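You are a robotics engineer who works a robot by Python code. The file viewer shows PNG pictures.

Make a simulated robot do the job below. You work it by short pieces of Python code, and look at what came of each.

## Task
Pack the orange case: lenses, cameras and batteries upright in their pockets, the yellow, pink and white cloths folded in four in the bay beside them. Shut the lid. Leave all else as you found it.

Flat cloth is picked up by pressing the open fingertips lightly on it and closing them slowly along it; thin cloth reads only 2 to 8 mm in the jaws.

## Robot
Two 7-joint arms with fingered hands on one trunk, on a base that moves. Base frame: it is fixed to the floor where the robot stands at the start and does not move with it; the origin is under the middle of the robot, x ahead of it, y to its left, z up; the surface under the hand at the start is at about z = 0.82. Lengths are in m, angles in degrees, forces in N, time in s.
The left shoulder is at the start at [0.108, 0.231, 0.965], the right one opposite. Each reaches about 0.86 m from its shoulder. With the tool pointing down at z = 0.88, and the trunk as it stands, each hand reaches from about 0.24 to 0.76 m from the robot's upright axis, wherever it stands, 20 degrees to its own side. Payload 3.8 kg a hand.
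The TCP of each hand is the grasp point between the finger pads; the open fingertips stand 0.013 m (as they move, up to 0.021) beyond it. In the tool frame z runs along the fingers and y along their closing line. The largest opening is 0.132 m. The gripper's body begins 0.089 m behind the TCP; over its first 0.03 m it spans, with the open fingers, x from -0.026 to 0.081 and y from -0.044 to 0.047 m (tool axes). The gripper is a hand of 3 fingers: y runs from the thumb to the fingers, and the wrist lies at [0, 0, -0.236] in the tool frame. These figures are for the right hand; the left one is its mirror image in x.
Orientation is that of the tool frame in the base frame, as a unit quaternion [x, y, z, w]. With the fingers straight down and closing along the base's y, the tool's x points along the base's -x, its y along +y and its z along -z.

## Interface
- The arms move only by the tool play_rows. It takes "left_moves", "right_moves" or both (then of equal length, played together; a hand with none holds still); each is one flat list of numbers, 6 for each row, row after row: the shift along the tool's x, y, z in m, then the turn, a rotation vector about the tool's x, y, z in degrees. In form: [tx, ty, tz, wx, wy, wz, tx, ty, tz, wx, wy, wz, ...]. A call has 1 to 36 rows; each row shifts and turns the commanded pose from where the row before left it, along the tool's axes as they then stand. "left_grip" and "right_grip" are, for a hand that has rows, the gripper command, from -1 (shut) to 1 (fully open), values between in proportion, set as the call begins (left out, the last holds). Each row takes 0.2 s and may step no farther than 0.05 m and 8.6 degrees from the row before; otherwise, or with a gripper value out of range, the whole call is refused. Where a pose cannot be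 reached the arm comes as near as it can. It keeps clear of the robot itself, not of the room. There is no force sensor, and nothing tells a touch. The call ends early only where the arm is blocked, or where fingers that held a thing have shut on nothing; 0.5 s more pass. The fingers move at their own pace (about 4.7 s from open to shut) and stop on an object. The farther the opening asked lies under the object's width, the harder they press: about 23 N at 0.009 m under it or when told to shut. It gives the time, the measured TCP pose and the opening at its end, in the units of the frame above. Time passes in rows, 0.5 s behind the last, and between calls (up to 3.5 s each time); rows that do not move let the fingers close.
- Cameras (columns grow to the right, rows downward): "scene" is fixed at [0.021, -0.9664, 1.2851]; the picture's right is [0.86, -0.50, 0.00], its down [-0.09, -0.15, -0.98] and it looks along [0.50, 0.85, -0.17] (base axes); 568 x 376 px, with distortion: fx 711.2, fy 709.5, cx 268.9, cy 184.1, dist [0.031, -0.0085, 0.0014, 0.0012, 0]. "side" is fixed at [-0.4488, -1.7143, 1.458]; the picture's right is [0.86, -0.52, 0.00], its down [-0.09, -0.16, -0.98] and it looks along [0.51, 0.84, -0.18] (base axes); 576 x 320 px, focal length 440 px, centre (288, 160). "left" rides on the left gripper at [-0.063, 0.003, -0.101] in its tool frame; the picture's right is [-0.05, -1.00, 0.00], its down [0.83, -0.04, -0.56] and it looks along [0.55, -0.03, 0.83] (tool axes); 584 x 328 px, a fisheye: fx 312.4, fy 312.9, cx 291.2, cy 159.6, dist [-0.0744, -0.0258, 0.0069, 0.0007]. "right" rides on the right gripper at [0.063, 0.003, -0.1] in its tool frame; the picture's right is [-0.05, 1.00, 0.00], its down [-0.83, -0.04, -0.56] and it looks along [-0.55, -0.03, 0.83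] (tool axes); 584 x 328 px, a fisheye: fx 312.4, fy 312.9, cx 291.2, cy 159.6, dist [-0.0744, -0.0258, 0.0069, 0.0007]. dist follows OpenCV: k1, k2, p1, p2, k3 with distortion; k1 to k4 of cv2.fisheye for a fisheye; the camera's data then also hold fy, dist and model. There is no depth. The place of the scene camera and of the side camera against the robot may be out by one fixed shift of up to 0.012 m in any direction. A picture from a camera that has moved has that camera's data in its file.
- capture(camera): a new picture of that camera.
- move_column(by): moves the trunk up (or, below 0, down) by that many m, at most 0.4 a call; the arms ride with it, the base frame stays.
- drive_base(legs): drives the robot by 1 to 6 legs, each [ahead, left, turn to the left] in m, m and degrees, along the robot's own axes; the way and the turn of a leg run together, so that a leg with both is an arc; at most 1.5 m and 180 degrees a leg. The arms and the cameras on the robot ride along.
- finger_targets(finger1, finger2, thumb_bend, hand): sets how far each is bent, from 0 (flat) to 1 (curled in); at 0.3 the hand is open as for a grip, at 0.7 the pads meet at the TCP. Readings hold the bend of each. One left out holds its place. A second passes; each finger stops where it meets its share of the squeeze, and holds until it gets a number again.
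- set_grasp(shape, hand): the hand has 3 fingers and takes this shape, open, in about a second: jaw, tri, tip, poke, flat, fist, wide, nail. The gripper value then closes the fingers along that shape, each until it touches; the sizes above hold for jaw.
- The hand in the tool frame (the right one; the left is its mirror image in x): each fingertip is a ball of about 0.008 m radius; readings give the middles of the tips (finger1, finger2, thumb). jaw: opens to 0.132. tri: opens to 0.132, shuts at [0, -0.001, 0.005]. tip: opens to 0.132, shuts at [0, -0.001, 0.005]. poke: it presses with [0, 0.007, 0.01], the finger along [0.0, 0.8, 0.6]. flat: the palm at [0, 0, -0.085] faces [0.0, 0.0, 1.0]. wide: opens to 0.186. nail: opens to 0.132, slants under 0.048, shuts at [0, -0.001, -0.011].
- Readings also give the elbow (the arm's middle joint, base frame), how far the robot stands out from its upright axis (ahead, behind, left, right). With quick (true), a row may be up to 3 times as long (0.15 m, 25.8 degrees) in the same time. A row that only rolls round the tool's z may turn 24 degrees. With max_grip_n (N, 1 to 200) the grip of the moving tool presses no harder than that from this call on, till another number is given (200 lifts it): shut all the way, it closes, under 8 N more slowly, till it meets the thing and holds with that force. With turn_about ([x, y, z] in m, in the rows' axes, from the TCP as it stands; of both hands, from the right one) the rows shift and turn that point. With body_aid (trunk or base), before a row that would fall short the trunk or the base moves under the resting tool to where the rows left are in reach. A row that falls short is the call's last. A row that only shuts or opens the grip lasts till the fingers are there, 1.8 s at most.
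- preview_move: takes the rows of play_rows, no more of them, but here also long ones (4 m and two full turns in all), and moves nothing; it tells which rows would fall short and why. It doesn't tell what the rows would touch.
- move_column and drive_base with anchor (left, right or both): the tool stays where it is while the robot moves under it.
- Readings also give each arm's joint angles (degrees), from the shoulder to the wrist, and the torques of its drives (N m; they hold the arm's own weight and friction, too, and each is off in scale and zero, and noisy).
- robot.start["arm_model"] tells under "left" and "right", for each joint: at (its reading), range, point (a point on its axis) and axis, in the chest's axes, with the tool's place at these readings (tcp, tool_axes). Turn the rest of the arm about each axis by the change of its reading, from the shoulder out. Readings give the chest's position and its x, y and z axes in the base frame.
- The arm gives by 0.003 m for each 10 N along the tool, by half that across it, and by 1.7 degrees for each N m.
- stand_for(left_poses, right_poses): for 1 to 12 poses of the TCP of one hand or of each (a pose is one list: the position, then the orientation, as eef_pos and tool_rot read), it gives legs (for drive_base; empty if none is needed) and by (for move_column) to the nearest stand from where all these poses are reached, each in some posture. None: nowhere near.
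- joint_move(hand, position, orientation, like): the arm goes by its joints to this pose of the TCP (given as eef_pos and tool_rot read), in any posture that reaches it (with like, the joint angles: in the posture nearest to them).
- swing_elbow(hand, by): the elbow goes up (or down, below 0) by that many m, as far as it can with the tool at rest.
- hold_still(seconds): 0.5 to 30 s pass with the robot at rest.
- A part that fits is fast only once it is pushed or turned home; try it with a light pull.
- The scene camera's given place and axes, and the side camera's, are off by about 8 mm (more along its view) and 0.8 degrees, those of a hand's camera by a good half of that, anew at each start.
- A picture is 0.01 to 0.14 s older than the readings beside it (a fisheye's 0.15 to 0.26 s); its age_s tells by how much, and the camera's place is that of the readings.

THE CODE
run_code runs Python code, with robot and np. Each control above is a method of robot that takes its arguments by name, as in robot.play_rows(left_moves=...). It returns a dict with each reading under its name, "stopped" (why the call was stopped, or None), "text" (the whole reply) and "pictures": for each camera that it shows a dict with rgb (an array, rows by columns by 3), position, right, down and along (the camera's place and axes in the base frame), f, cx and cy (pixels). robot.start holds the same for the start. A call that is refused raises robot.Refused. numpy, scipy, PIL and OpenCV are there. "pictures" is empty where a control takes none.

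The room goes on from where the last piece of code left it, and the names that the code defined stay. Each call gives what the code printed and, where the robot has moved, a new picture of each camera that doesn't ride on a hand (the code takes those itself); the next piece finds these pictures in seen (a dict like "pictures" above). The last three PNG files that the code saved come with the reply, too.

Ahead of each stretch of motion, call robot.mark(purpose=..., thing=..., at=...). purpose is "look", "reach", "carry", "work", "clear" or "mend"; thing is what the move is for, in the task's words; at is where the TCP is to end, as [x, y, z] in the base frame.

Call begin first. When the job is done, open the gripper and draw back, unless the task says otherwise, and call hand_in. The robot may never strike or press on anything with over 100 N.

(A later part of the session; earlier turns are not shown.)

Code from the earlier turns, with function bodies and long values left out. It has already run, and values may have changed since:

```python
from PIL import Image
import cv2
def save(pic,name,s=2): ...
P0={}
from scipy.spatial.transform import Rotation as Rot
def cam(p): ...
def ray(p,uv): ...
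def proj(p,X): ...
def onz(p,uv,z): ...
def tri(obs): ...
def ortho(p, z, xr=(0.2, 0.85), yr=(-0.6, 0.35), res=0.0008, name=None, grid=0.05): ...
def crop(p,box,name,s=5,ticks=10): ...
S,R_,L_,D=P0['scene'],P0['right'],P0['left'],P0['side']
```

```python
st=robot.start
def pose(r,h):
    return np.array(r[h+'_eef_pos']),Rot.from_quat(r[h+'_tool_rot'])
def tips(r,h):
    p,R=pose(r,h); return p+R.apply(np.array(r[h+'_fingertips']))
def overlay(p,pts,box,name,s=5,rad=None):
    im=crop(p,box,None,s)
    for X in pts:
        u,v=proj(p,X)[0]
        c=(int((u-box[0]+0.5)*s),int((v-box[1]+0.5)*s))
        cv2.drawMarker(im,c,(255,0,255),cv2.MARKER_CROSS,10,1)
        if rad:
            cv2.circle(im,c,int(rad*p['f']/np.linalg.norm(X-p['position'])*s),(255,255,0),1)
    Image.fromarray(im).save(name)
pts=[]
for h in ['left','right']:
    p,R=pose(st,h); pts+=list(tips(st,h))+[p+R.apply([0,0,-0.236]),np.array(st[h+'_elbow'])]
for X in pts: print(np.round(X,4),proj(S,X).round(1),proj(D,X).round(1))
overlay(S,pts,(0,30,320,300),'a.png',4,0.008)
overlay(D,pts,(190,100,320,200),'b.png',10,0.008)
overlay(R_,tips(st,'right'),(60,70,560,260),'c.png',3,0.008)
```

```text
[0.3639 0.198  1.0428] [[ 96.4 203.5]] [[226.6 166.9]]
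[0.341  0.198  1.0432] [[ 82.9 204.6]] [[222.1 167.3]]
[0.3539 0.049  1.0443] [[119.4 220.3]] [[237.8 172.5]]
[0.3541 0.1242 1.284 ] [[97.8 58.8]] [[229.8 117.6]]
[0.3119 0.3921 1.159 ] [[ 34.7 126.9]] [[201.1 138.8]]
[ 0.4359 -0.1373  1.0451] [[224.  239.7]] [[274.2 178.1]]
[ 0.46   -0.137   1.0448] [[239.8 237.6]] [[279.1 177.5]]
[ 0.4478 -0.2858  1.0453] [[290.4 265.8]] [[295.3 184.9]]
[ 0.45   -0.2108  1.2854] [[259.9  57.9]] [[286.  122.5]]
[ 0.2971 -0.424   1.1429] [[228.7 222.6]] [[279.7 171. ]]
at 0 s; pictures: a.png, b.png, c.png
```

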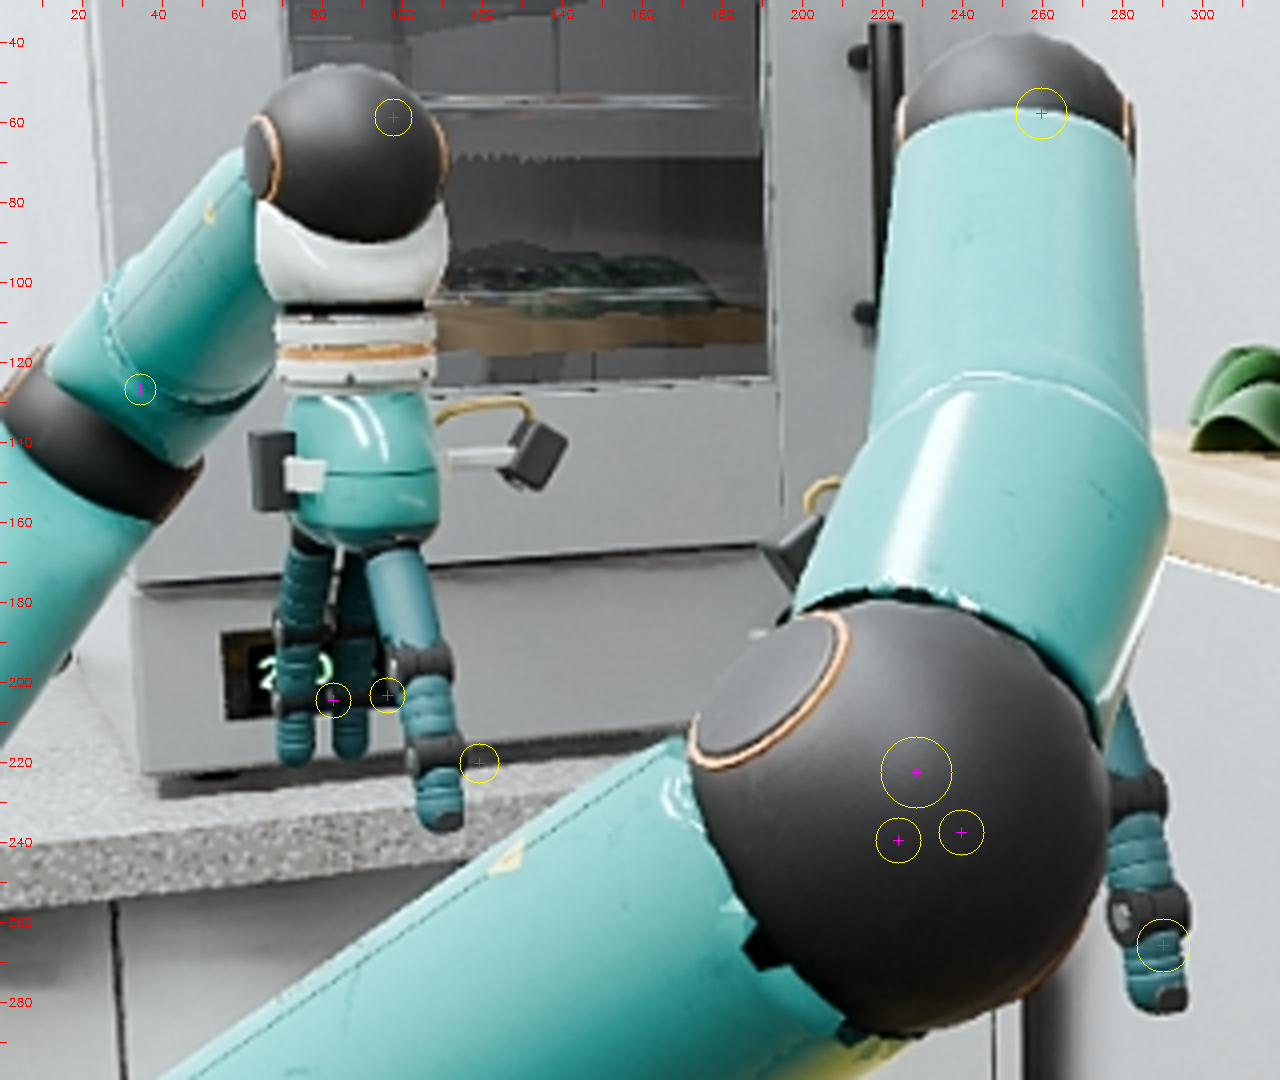

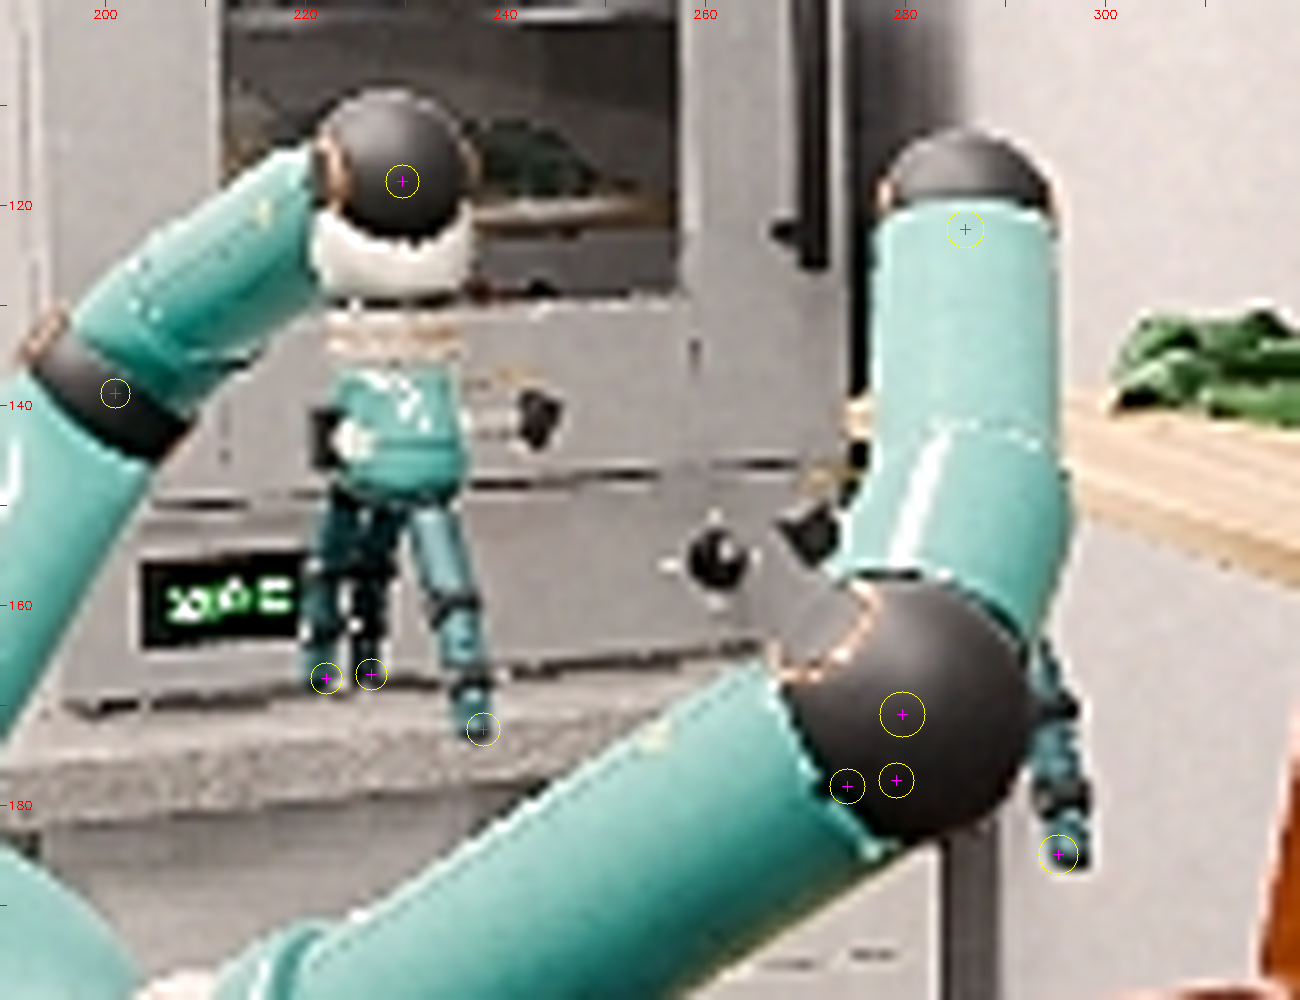

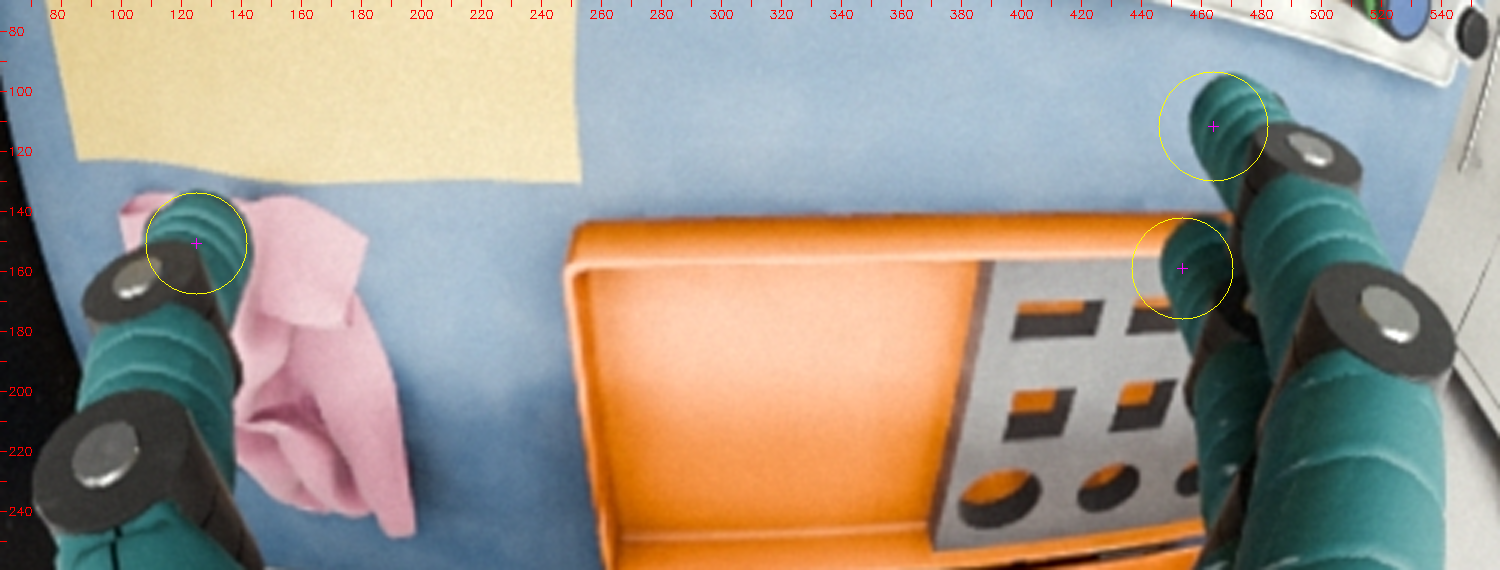

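```python
from scipy.optimize import least_squares
PICS={}   # name -> dict(pic, cam)
def reg(name,pic,camn,r=None):
    pic=dict(pic); pic['cam']=camn; 
    if r is not None and camn in('left','right'): pic['tcp']=pose(r,camn)
    PICS[name]=pic; return pic
reg('S0',S,'scene');reg('D0',D,'side');reg('R0',R_,'right',st);reg('L0',L_,'left',st)
CAL={c:np.zeros(6) for c in ['scene','side','left','right']}
PE={}
def corr(p,cal=None,pe=None):
    cal=CAL[p['cam']] if cal is None else cal
    o,R=cam(p); q=dict(p)
    o2=o+cal[:3]@R; R2=Rot.from_rotvec(cal[3:]).as_matrix()@R
    if pe is not None:
        o2=o2+pe[:3]; R2=R2@Rot.from_rotvec(pe[3:]).as_matrix().T
    q['position']=o2;q['right'],q['down'],q['along']=R2
    return q
def C(name,usepe=False): return corr(PICS[name],None,PE.get(name) if usepe else None)
OBS={}  # point -> {pic:(u,v)}
KNOWN={} # point -> (X, sigma)
def ob(pt,**k):
    OBS.setdefault(pt,{}).update(k)
tl,tr=tips(st,'left'),tips(st,'right')
KNOWN.update(lf1=(tl[0],.003),lf2=(tl[1],.003),lth=(tl[2],.003),lw=(pts[3],.003),le=(pts[4],.003),rth=(tr[2],.003),rw=(pts[8],.003),re=(pts[9],.003))
ob('lf1',S0=(86.8,214.6),D0=(226.3,166.6));ob('lf2',S0=(73.3,216.2),D0=(221.8,167));ob('lth',S0=(109.5,232),D0=(237,171.7))
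ob('lw',S0=(86.5,68.7),D0=(229,116.2));ob('rth',S0=(288.5,275.8),D0=(296.3,184.2));ob('rw',S0=(254.2,66.3),D0=(286.2,120.8));ob('re',S0=(225,234.3),D0=(280.5,170.7))
ob('blue',S0=(200.5,346.3),R0=(455.5,45),D0=(267.5,209.7))
ob('bat1',S0=(215.3,366.3),R0=(396,30),L0=(510.5,12.3),D0=(273,215))
ob('bat2',S0=(187,335.5),R0=(497,57.5))
ob('red',S0=(155,353.3),L0=(431,25.3))
ob('cam1',R0=(518.5,17.5),L0=(372.3,6))
ob('cam0',S0=(167,368.5),L0=(478,46))
ob('pL0',S0=(367,333),R0=(393,236),D0=(324.5,208.5));ob('pL1',S0=(344.7,321.3),R0=(429,232),D0=(317,205.3))
ob('pC0',S0=(335.7,338.5),R0=(406,207.5));ob('pC1',S0=(316,327.5),R0=(440.5,204.5));ob('pB0',S0=(308,345.7),R0=(412,176.3))
ob('foamBR',S0=(397,334.7),R0=(371,253.3))
ob('caseBR',S0=(474,365.5),R0=(263,263.5))
ob('lidBR',S0=(480,360),R0=(263,268.5))
ob('y0',D0=(260.5,240.5),L0=(522.5,101.5));ob('y1',D0=(283.5,264.5),L0=(578,137))
ob('trayFR',D0=(253.5,230.5),L0=(491.5,80.5));ob('trayBR',D0=(284,225.8),R0=(347,50.5))
ob('shelfc',S0=(531,217),D0=(357.3,167.7))
ob('caseFL',S0=(242.5,317.5),D0=(280.3,203.3))
ob('lidTL',S0=(356,193.5),D0=(322,160.3))
def BA(verbose=True,sig=0.7,pe_s=(0.0015,0.15)):
    names=[n for n in OBS if len(OBS[n])>=2 or n in KNOWN]
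    hp=sorted({k for n in names for k in OBS[n] if PICS[k]['cam'] in('left','right')})
    cams=list(CAL)
    X0=[KNOWN[n][0] if n in KNOWN else tri([(C(k),uv) for k,uv in OBS[n].items()])[0] for n in names]
    x0=np.r_[np.concatenate([CAL[c] for c in cams]),np.zeros(6*len(hp)),np.ravel(X0)]
    bypic={}
    for i,n in enumerate(names):
        for k,uv in OBS[n].items(): bypic.setdefault(k,[]).append((i,uv))
    def res(x,det=False):
        cal={c:x[6*i:6*i+6] for i,c in enumerate(cams)}
        pe={k:x[24+6*i:30+6*i] for i,k in enumerate(hp)}
        X=x[24+6*len(hp):].reshape(-1,3); out=[];dd={}
        for k,l in bypic.items():
            q=corr(PICS[k],cal[PICS[k]['cam']],pe.get(k))
            e=proj(q,X[[i for i,_ in l]])-np.array([uv for _,uv in l])
            out.append(e.ravel()/sig)
            for (i,_),ee in zip(l,e): dd[(names[i],k)]=ee
        for c in cams:
            s=(0.008,0.6) if c in('scene','side') else (0.003,0.35)
            out.append(cal[c]/np.r_[[s[0]]*3,[np.radians(s[1])]*3])
        for k in hp: out.append(pe[k]/np.r_[[pe_s[0]]*3,[np.radians(pe_s[1])]*3])
        for i,n in enumerate(names):
            if n in KNOWN: out.append((X[i]-KNOWN[n][0])/KNOWN[n][1])
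        if det: return cal,pe,X,dd
        return np.concatenate(out)
    s=least_squares(res,x0,loss='soft_l1',f_scale=2,x_scale=0.01)
    cal,pe,X,dd=res(s.x,True)
    CAL.update(cal);PE.update(pe)
    XX=dict(zip(names,X))
    if verbose:
        for c in cams: print(c,(cal[c][:3]*1000).round(1),np.degrees(cal[c][3:]).round(2))
        for k in hp: print(k,(pe[k][:3]*1000).round(1),np.degrees(pe[k][3:]).round(2))
        for n in names: print(n,XX[n].round(4),{k:round(float(np.linalg.norm(dd[(n,k)])),1) for k in OBS[n]})
    return XX
XX=BA()
```

```text
scene [-5.1 -2.3  5.1] [-0.6  -0.82 -0.7 ]
side [ 0.1 -1.5  3.9] [0.14 0.03 0.04]
left [ 1.2  1.3 -0.5] [ 0.05  0.04 -0.21]
right [-0.1  3.5  4.3] [ 0.21  0.14 -0.1 ]
L0 [-0.2 -0.3  0.3] [-0.02  0.01 -0.04]
R0 [ 1.2 -0.1 -0.3] [-0.01 -0.04 -0.03]
lf1 [0.3622 0.1985 1.0427] {'S0': 0.2, 'D0': 0.4}
lf2 [0.3394 0.1984 1.0428] {'S0': 0.1, 'D0': 0.4}
lth [0.3509 0.0499 1.0439] {'S0': 0.2, 'D0': 0.3}
lw [0.3518 0.1252 1.2847] {'S0': 0.1, 'D0': 0.5}
rth [ 0.4502 -0.2874  1.0451] {'S0': 0.2, 'D0': 0.1}
rw [ 0.4517 -0.2114  1.2862] {'S0': 0.3, 'D0': 0.8}
re [ 0.2974 -0.4244  1.1423] {'S0': 0.1, 'D0': 0.5}
blue [ 0.4473 -0.0504  0.8777] {'S0': 0.2, 'R0': 0.2, 'D0': 0.4}
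bat1 [ 0.4392 -0.1144  0.872 ] {'S0': 0.1, 'R0': 0.1, 'L0': 0.2, 'D0': 0.5}
bat2 [0.4552 0.0148 0.8711] {'S0': 0.2, 'R0': 0.2}
red [ 0.3913 -0.0113  0.8655] {'S0': 0.0, 'L0': 0.0}
cam1 [0.3988 0.0523 0.8672] {'R0': 0.0, 'L0': 0.0}
cam0 [ 0.3835 -0.0741  0.8671] {'S0': 0.1, 'L0': 0.1}
pL0 [ 0.7438 -0.0723  0.8434] {'S0': 0.1, 'R0': 0.0, 'D0': 0.3}
pL1 [ 0.7448 -0.0095  0.8436] {'S0': 0.1, 'R0': 0.1, 'D0': 0.1}
pC0 [ 0.6863 -0.0623  0.8424] {'S0': 0.0, 'R0': 0.0}
pC1 [ 0.6872 -0.0047  0.8426] {'S0': 0.0, 'R0': 0.0}
pB0 [ 0.6304 -0.0641  0.8431] {'S0': 0.2, 'R0': 0.2}
foamBR [ 0.7829 -0.1022  0.8421] {'S0': 0.1, 'R0': 0.1}
caseBR [ 0.7784 -0.2734  0.8538] {'S0': 0.5, 'R0': 0.6}
lidBR [ 0.7881 -0.2745  0.8591] {'S0': 0.5, 'R0': 0.6}
y0 [ 0.3183 -0.2264  0.8179] {'D0': 0.6, 'L0': 0.2}
y1 [ 0.2834 -0.4736  0.8191] {'D0': 0.4, 'L0': 0.4}
trayFR [ 0.3385 -0.1365  0.8292] {'D0': 0.8, 'L0': 0.3}
trayBR [ 0.4709 -0.1547  0.8309] {'D0': 0.3, 'R0': 0.1}
shelfc [ 0.5352 -0.551   1.152 ] {'S0': 0.2, 'D0': 0.7}
caseFL [0.5842 0.0684 0.8583] {'S0': 0.1, 'D0': 0.2}
lidTL [0.8109 0.0461 1.0555] {'S0': 0.2, 'D0': 0.6}
at 0 s; pictures: none, as the robot has not moved
```

```python
np.set_printoptions(precision=4,suppress=True,linewidth=160)
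Sc,Dc,Rc,Lc=C('S0'),C('D0'),C('R0',True),C('L0',True)
crop(S,(280,100,568,240),'a.png',5)
for z in [1.13,1.14,1.15,1.16]:
    print(z,'scene',onz(Sc,[(531,217),(292,148)],z),'side',onz(Dc,[(357.3,167.7),(427,160.5),(274.5,140.5)],z))
print('table',onz(Dc,[(287,272.3),(270,216)],0.818),onz(Rc,[(150,260),(255,272),(55,20),(60,100)],0.818))
for z in [0.92,0.95,0.98,1.0]:
    print('chest',z,onz(Dc,[(317,228.5),(430,212)],z),onz(Rc,[(53,30),(62,110),(83,303)],z))
print('jar',tri([(Dc,(418,208.5)),(Rc,(15,265))]))
ortho(Rc,0.818,name='b.png',xr=(0.35,0.95),yr=(-0.7,0.25))
```

```text
1.13 scene [[ 0.6202 -0.4838  1.13  ]
 [ 0.7601  0.1801  1.13  ]] side [[ 0.597  -0.4779  1.13  ]
 [ 0.931  -0.5109  1.13  ]
 [ 0.6838  0.3014  1.13  ]]
1.14 scene [[ 0.5818 -0.5141  1.14  ]
 [ 0.7127  0.1073  1.14  ]] side [[ 0.5653 -0.5154  1.14  ]
 [ 0.8891 -0.5474  1.14  ]
 [ 0.6494  0.2402  1.14  ]]
1.15 scene [[ 0.5434 -0.5445  1.15  ]
 [ 0.6654  0.0345  1.15  ]] side [[ 0.5335 -0.5529  1.15  ]
 [ 0.8472 -0.5839  1.15  ]
 [ 0.6151  0.179   1.15  ]]
1.16 scene [[ 0.505  -0.5749  1.16  ]
 [ 0.6181 -0.0384  1.16  ]] side [[ 0.5018 -0.5904  1.16  ]
 [ 0.8053 -0.6204  1.16  ]
 [ 0.5807  0.1178  1.16  ]]
table [[ 0.2612 -0.5316  0.818 ]
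 [ 0.5052  0.0304  0.818 ]] [[ 0.8327 -0.5085  0.818 ]
 [ 0.8532 -0.2996  0.818 ]
 [ 0.3624 -0.5371  0.818 ]
 [ 0.4881 -0.5599  0.818 ]]
chest 0.92 [[ 0.4293 -0.4629  0.92  ]
 [ 0.9376 -0.5364  0.92  ]] [[ 0.3816 -0.4406  0.92  ]
 [ 0.4705 -0.4528  0.92  ]
 [ 0.9168 -0.7193  0.92  ]]
chest 0.95 [[ 0.3805 -0.5324  0.95  ]
 [ 0.8605 -0.6018  0.95  ]] [[ 0.3832 -0.4101  0.95  ]
 [ 0.4604 -0.4206  0.95  ]
 [ 0.8481 -0.6522  0.95  ]]
chest 0.98 [[ 0.3318 -0.6018  0.98  ]
 [ 0.7835 -0.6672  0.98  ]] [[ 0.3848 -0.3796  0.98  ]
 [ 0.4503 -0.3885  0.98  ]
 [ 0.7794 -0.5851  0.98  ]]
chest 1.0 [[ 0.2993 -0.6482  1.    ]
 [ 0.7321 -0.7108  1.    ]] [[ 0.3858 -0.3592  1.    ]
 [ 0.4435 -0.3671  1.    ]
 [ 0.7336 -0.5404  1.    ]]
jar (array([ 0.6798, -0.7016,  1.0141]), [0.0044, 0.0044])
at 0 s; pictures: a.png, b.png
```

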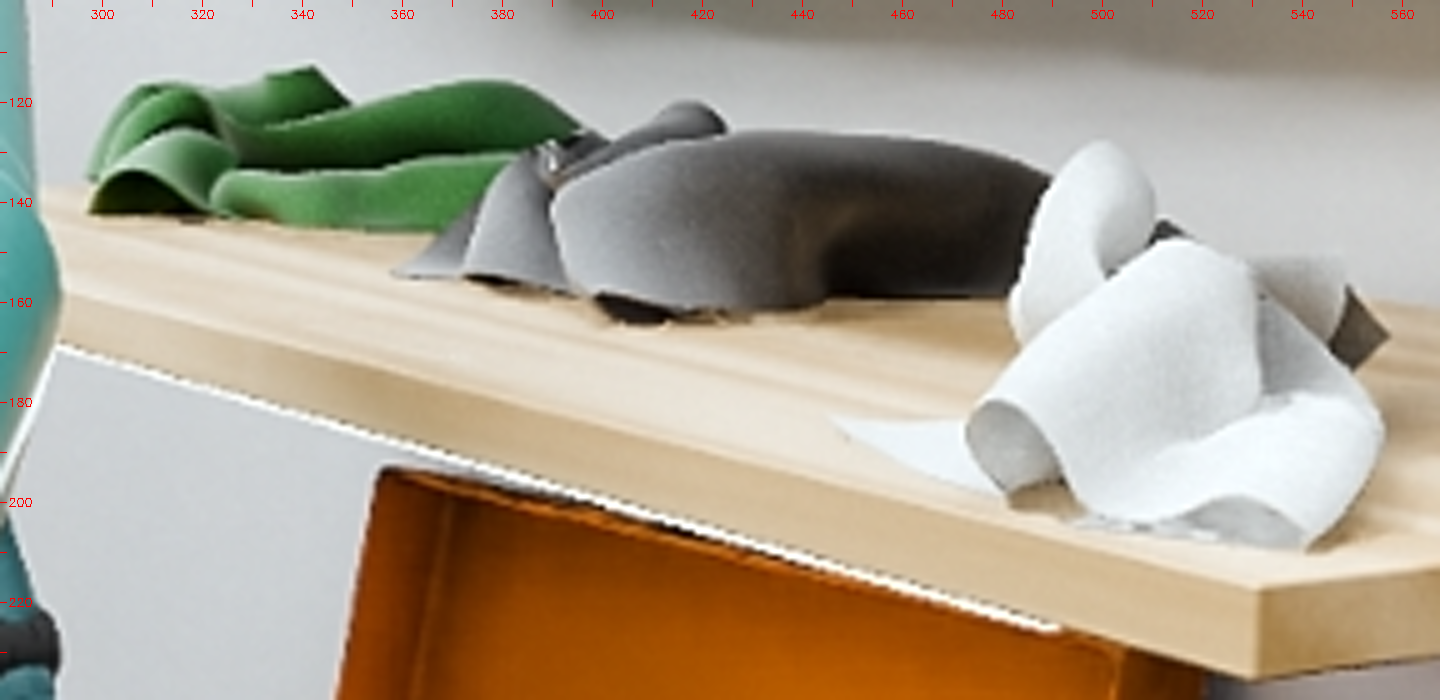

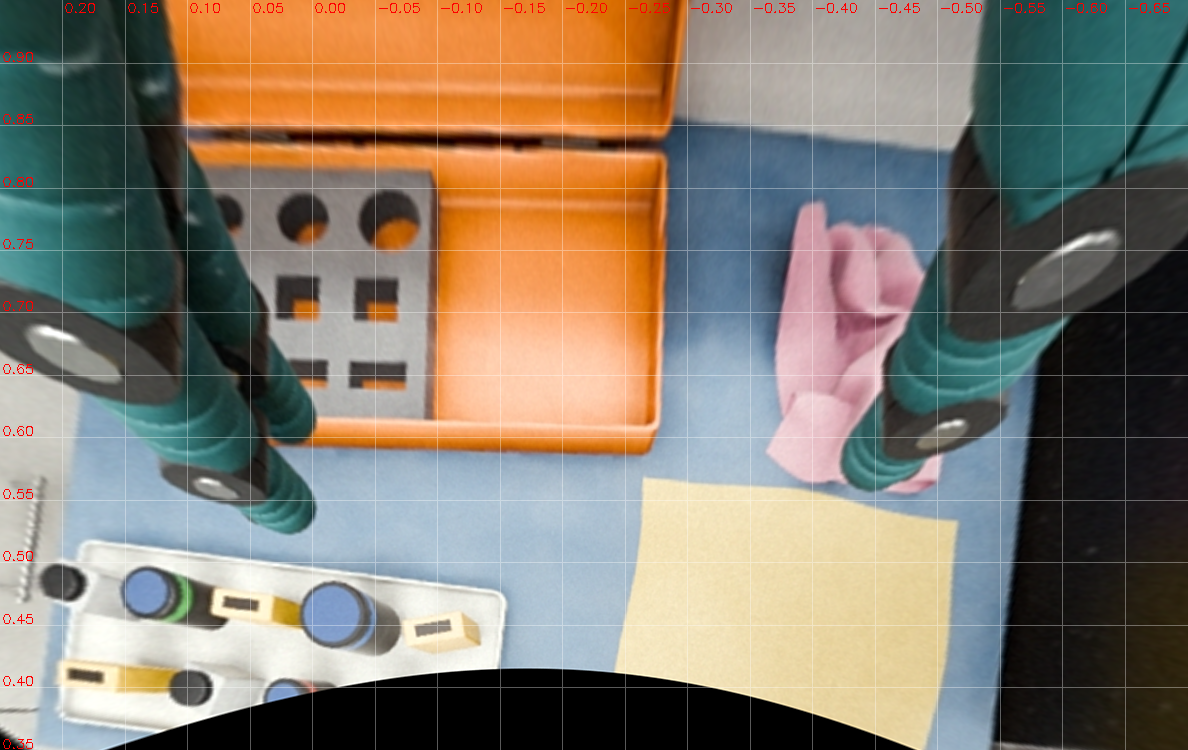

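```python
import time
from scipy.spatial.transform import Slerp
DOWN=Rot.from_quat([0,1,0,0])
def ori(yaw=0,tilt=0,roll=0):
    # tilt>0: fingers lean toward the yawed +x (wrist behind); roll: spin about tool z
    return Rot.from_euler('z',yaw,degrees=True)*Rot.from_euler('y',-tilt,degrees=True)*DOWN*Rot.from_euler('z',roll,degrees=True)
LAST=dict(st)
CMD={h:pose(st,h) for h in('left','right')}
def dense(p0,R0,wps,blend=0.0):
    P=[np.array(p0,float)];Rs=[R0]
    for w in wps:
        P.append(np.array(w[0],float)); Rs.append(w[1] if len(w)>1 and w[1] is not None else Rs[-1])
    return P,Rs
def plan(h,wps,step=0.035,ang=7.0,n=None,start=None):
    """wps: (pos,rot[,step]); returns list of absolute poses per row"""
    p,R=start or CMD[h]; out=[]
    for w in wps:
        p1=np.array(w[0],float); R1=w[1] if len(w)>1 and w[1] is not None else R
        s=w[2] if len(w)>2 else step
        k=max(1,int(np.ceil(np.linalg.norm(p1-p)/s-1e-6)),int(np.ceil(np.degrees((R.inv()*R1).magnitude())/ang-1e-6)))
        if n: k=max(k,n)
        rv=(R.inv()*R1).as_rotvec()
        for i in range(1,k+1): out.append((p+(p1-p)*i/k,R*Rot.from_rotvec(rv*i/k)))
        p,R=p1,R1
    return out
def smooth(h,ps,it=2):
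    P=np.array([CMD[h][0]]+[p for p,_ in ps])
    for _ in range(it): P[1:-1]=0.25*P[:-2]+0.5*P[1:-1]+0.25*P[2:]
    return [(P[i+1],ps[i][1]) for i in range(len(ps))]
def torows(h,ps,start=None):
    p,R=start or CMD[h]; rows=[]
    for p1,R1 in ps:
        rows+=list(R.inv().apply(p1-p))+list(np.degrees((R.inv()*R1).as_rotvec())); p,R=p1,R1
    return [float(round(v,6)) for v in rows]
def show(r,hs=('left','right')):
    for h in hs:
        p,R=pose(r,h)
        print(h,'pos',p,'err mm',((p-CMD[h][0])*1000).round(1),'deg %.1f'%np.degrees((R.inv()*CMD[h][1]).magnitude()),'w',r[h+'_grip_width'],'bend',r[h+'_bend'],'elb',r[h+'_elbow'],'q',r[h+'_joint angles'])
    print('t',r['t'],'stopped',r['stopped'],'chest',r['chest position'],'base',r['robot x, y, heading'])
def G(w): return float(np.clip(w/0.132*2-1,-1,1))
def run(left=None,right=None,lg=None,rg=None,quiet=False,**kw):
    global LAST
    d={'left':left,'right':right}; hs=[h for h in d if d[h] is not None]
    N=max(len(d[h]) for h in hs)
    for h in hs: d[h]=list(d[h])+[d[h][-1] if len(d[h]) else CMD[h]]*(N-len(d[h]))
    for i in range(0,N,36):
        a={h+'_moves':torows(h,d[h][i:i+36]) for h in hs}
        if lg is not None: a['left_grip']=lg
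        if rg is not None: a['right_grip']=rg
        r=robot.play_rows(**a,**kw); LAST=r
        for h in hs: CMD[h]=d[h][i:i+36][-1]
        if r['stopped']:
            print('STOPPED',r['text'])
            for h in hs: CMD[h]=pose(r,h)
            break
    if not quiet: show(r,hs)
    return r
def hold(h,n): return [CMD[h]]*n
def prev(h,wps):
    ps=[(np.array(w[0],float),w[1]) for w in wps]
    r=robot.preview_move(**{h+'_moves':torows(h,ps)}); print(r['text'])
    return r
print('small',onz(Sc,[(325,311.3),(298,317.3),(271.5,323.5),(289,334.3)],0.843))
print('green',onz(Rc,[(528.7,70.5)],0.872),'cam2',onz(Rc,[(550.5,80.5)],0.867),'bat3',onz(Rc,[(549,36)],0.871))
r=prev('left',[((0.447,-0.05,0.95),ori(-96,45)),((0.447,-0.05,0.865),ori(-96,45)),((0.447,-0.05,0.93),ori(-96,45)),((0.744,-0.072,0.90),ori(-90,45)),((0.745,0.05,0.87),ori(-90,45)),((0.39,-0.074,0.85),ori(-96,40)),((0.41,0.115,0.85),ori(-96,40))])
print(r.keys())
```

```text
small [[ 0.7469  0.0522  0.843 ]
 [ 0.6882  0.0525  0.843 ]
 [ 0.6324  0.0516  0.843 ]
 [ 0.6308 -0.007   0.843 ]]
green [[0.4627 0.0765 0.872 ]] cam2 [[0.4705 0.1393 0.867 ]] bat3 [[0.4068 0.1189 0.871 ]]
left hand would fall short: row 4, 5 (row 4: the arm is stretched; short by 0.037 m and 1.0 degrees; another posture of the arm reaches the last pose; with body_aid the robot looks for a place from which the rows are in reach)
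left fingertips at the last pose, as now bent (base frame): [[0.483, 0.095, 0.854], [0.484, 0.114, 0.839], [0.335, 0.121, 0.847]]
dict_keys(['stopped', 'text', 'left hand would fall short', 'left fingertips at the last pose, as now bent (base frame)', 'pictures'])
at 0 s; pictures: scene, side
```

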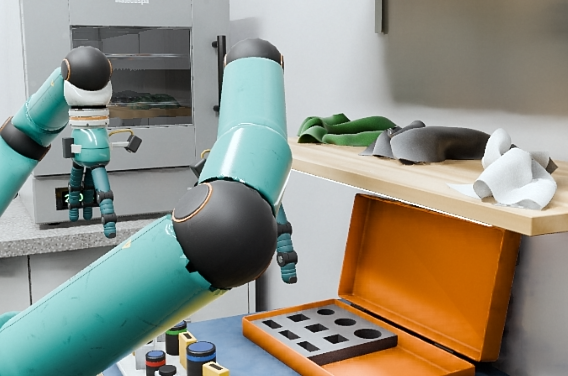

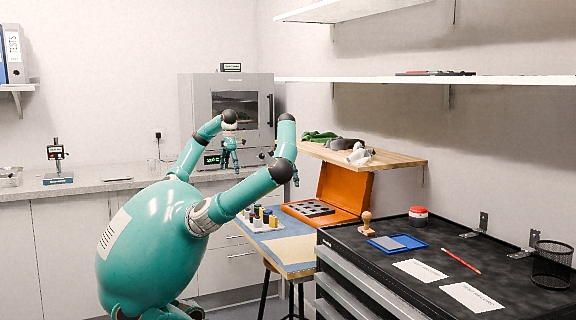

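```python
NP=[0]
def snap(c,name=None):
    r=robot.capture(camera=c); p=r['pictures'][c]
    NP[0]+=1; name=name or '%s%d'%({'left':'L','right':'R','scene':'S','side':'D'}[c],NP[0])
    reg(name,p,c,LAST); PICS[name]['r']=LAST
    print('pic',name); return name
robot.mark(purpose='reach',thing='blue lens',at=[0.447,-0.05,0.862])
r=run(left=plan('left',[((0.447,-0.05,0.935),ori(-96,45))]),lg=G(0.066))
time.sleep(0.3)
n1=snap('left');s1=snap('scene')
save(PICS[n1],'a.png',2.5)
crop(PICS[s1],(60,150,340,376),'b.png',4)
print(r['left_fingertips'])
```

```text
left pos [ 0.4472 -0.05    0.9344] err mm [ 0.2  0.  -0.6] deg 0.2 w 0.0655 bend [0.5, 0.5, 0.5] elb [0.3941, 0.3869, 0.996] q [121.6, 61.0, -53.0, 111.2, -64.4, 65.5, -105.1]
t 3.5 stopped None chest [0.0648, 0.0001, 0.9494] base [0.0011, -0.0005, -0.0]
pic L1
pic S2
[[-0.0117, 0.0411, 0.0055], [0.0118, 0.0414, 0.0046], [-0.0001, -0.0418, 0.0036]]
at 4 s; pictures: scene, side, a.png, b.png
```

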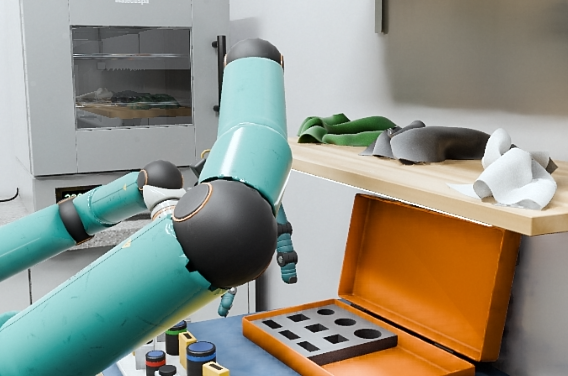

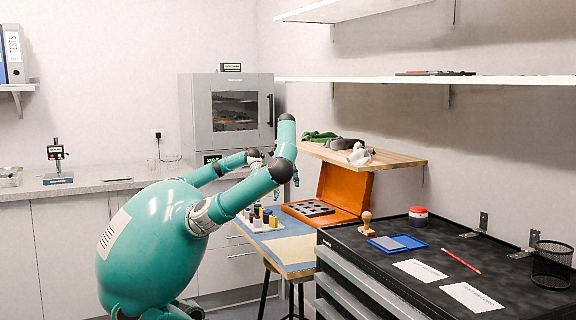

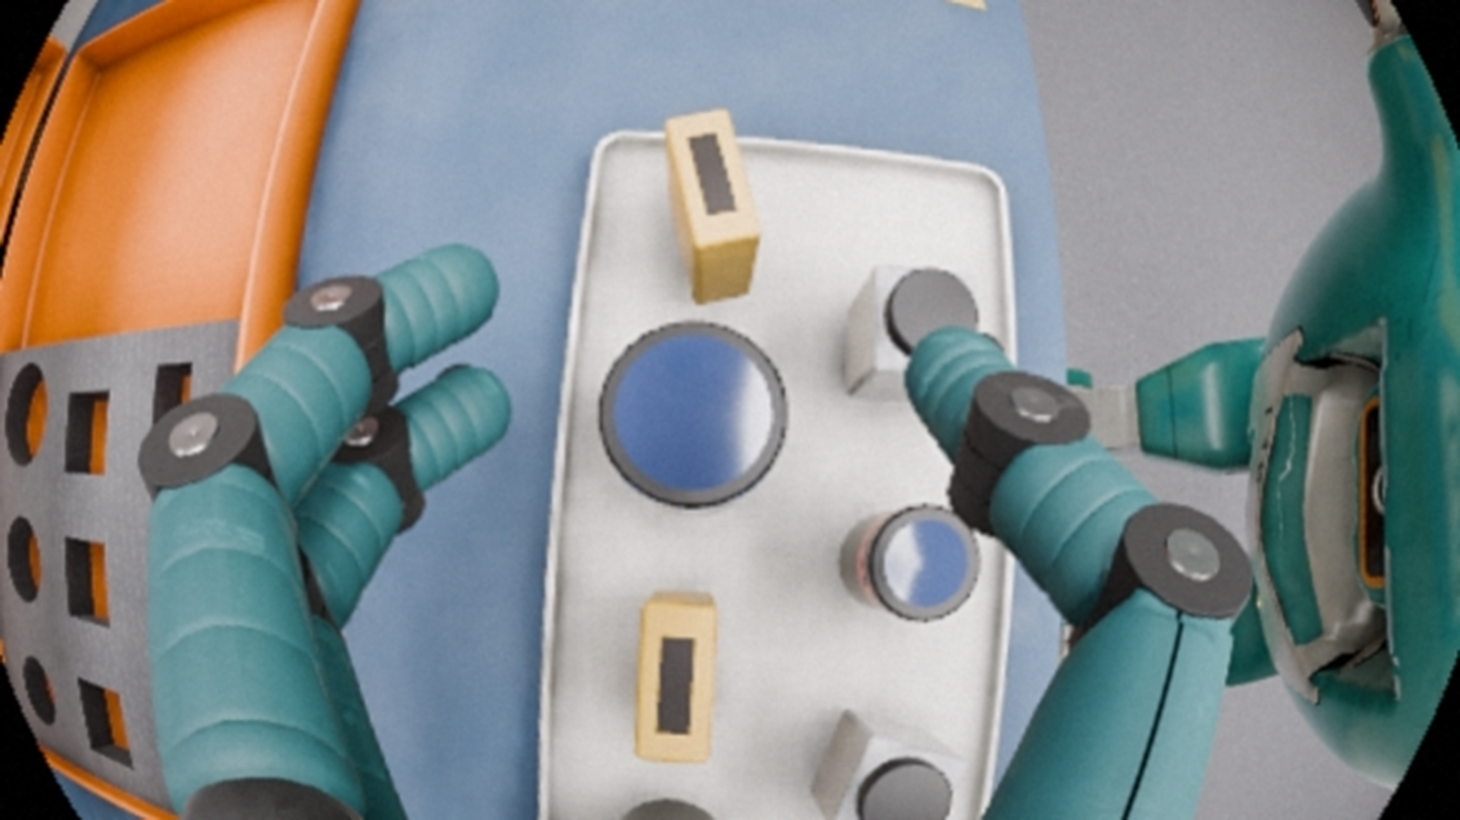

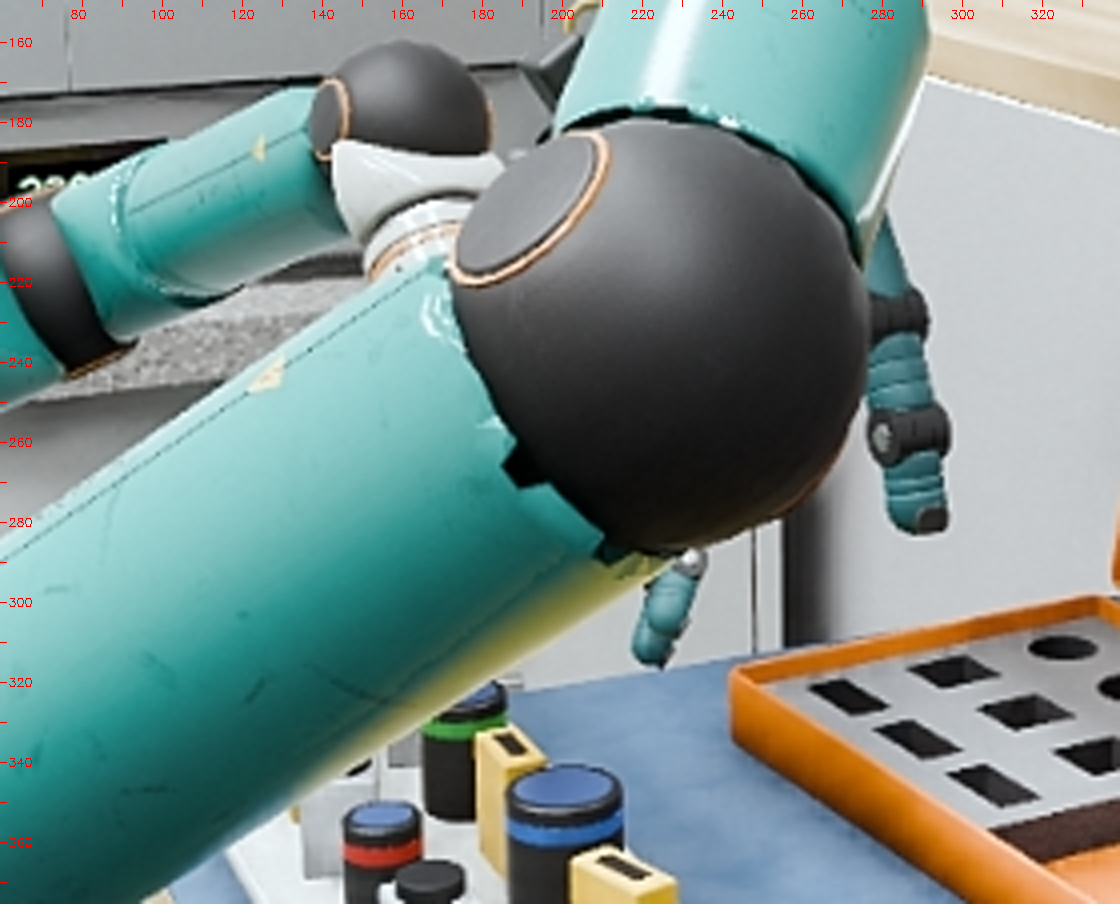

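```python
p=PICS['L1']
crop(p,(220,30,420,210),'a.png',6)
crop(p,(220,170,420,328),'b.png',6)
crop(p,(0,110,160,328),'c.png',5)
def intool(pn,uv,x):
    q=C(pn); P,R=PICS[pn]['tcp']; o,d=ray(q,uv); o=R.inv().apply(o-P); d=R.inv().apply(d)
    return o+d*((x-o[0])/d[:,0])[:,None]
print(intool('L1',[(185,115),(132,119.5),(77,173.5),(110,335)],-0.012),'\n',intool('L1',[(132,119.5),(77,173.5)],-0.021))
print(intool('L1',[(381,150),(413,162),(477,222)],-0.009))
print(intool('L0',[(114,116),(92,124),(70,175)],-0.021),intool('L0',[(466,163),(474,220)],-0.009))
print(proj(C('L1'),tips(LAST,'left')))
```

```text
[[-0.012   0.039  -0.002 ]
 [-0.012   0.0607 -0.0056]
 [-0.012   0.0659 -0.041 ]
 [-0.012   0.0322 -0.0869]] 
 [[-0.021   0.0499 -0.0233]
 [-0.021   0.0541 -0.0522]]
[[-0.009  -0.0301 -0.0165]
 [-0.009  -0.0399 -0.0229]
 [-0.009  -0.0518 -0.0517]]
[[-0.021   0.0626 -0.015 ]
 [-0.021   0.0697 -0.0207]
 [-0.021   0.0598 -0.0495]] [[-0.009  -0.0653 -0.0174]
 [-0.009  -0.0529 -0.0475]]
[[185.8788 107.2451]
 [191.06   158.5114]
 [391.6435 143.5838]]
at 4 s; pictures: a.png, b.png, c.png
```

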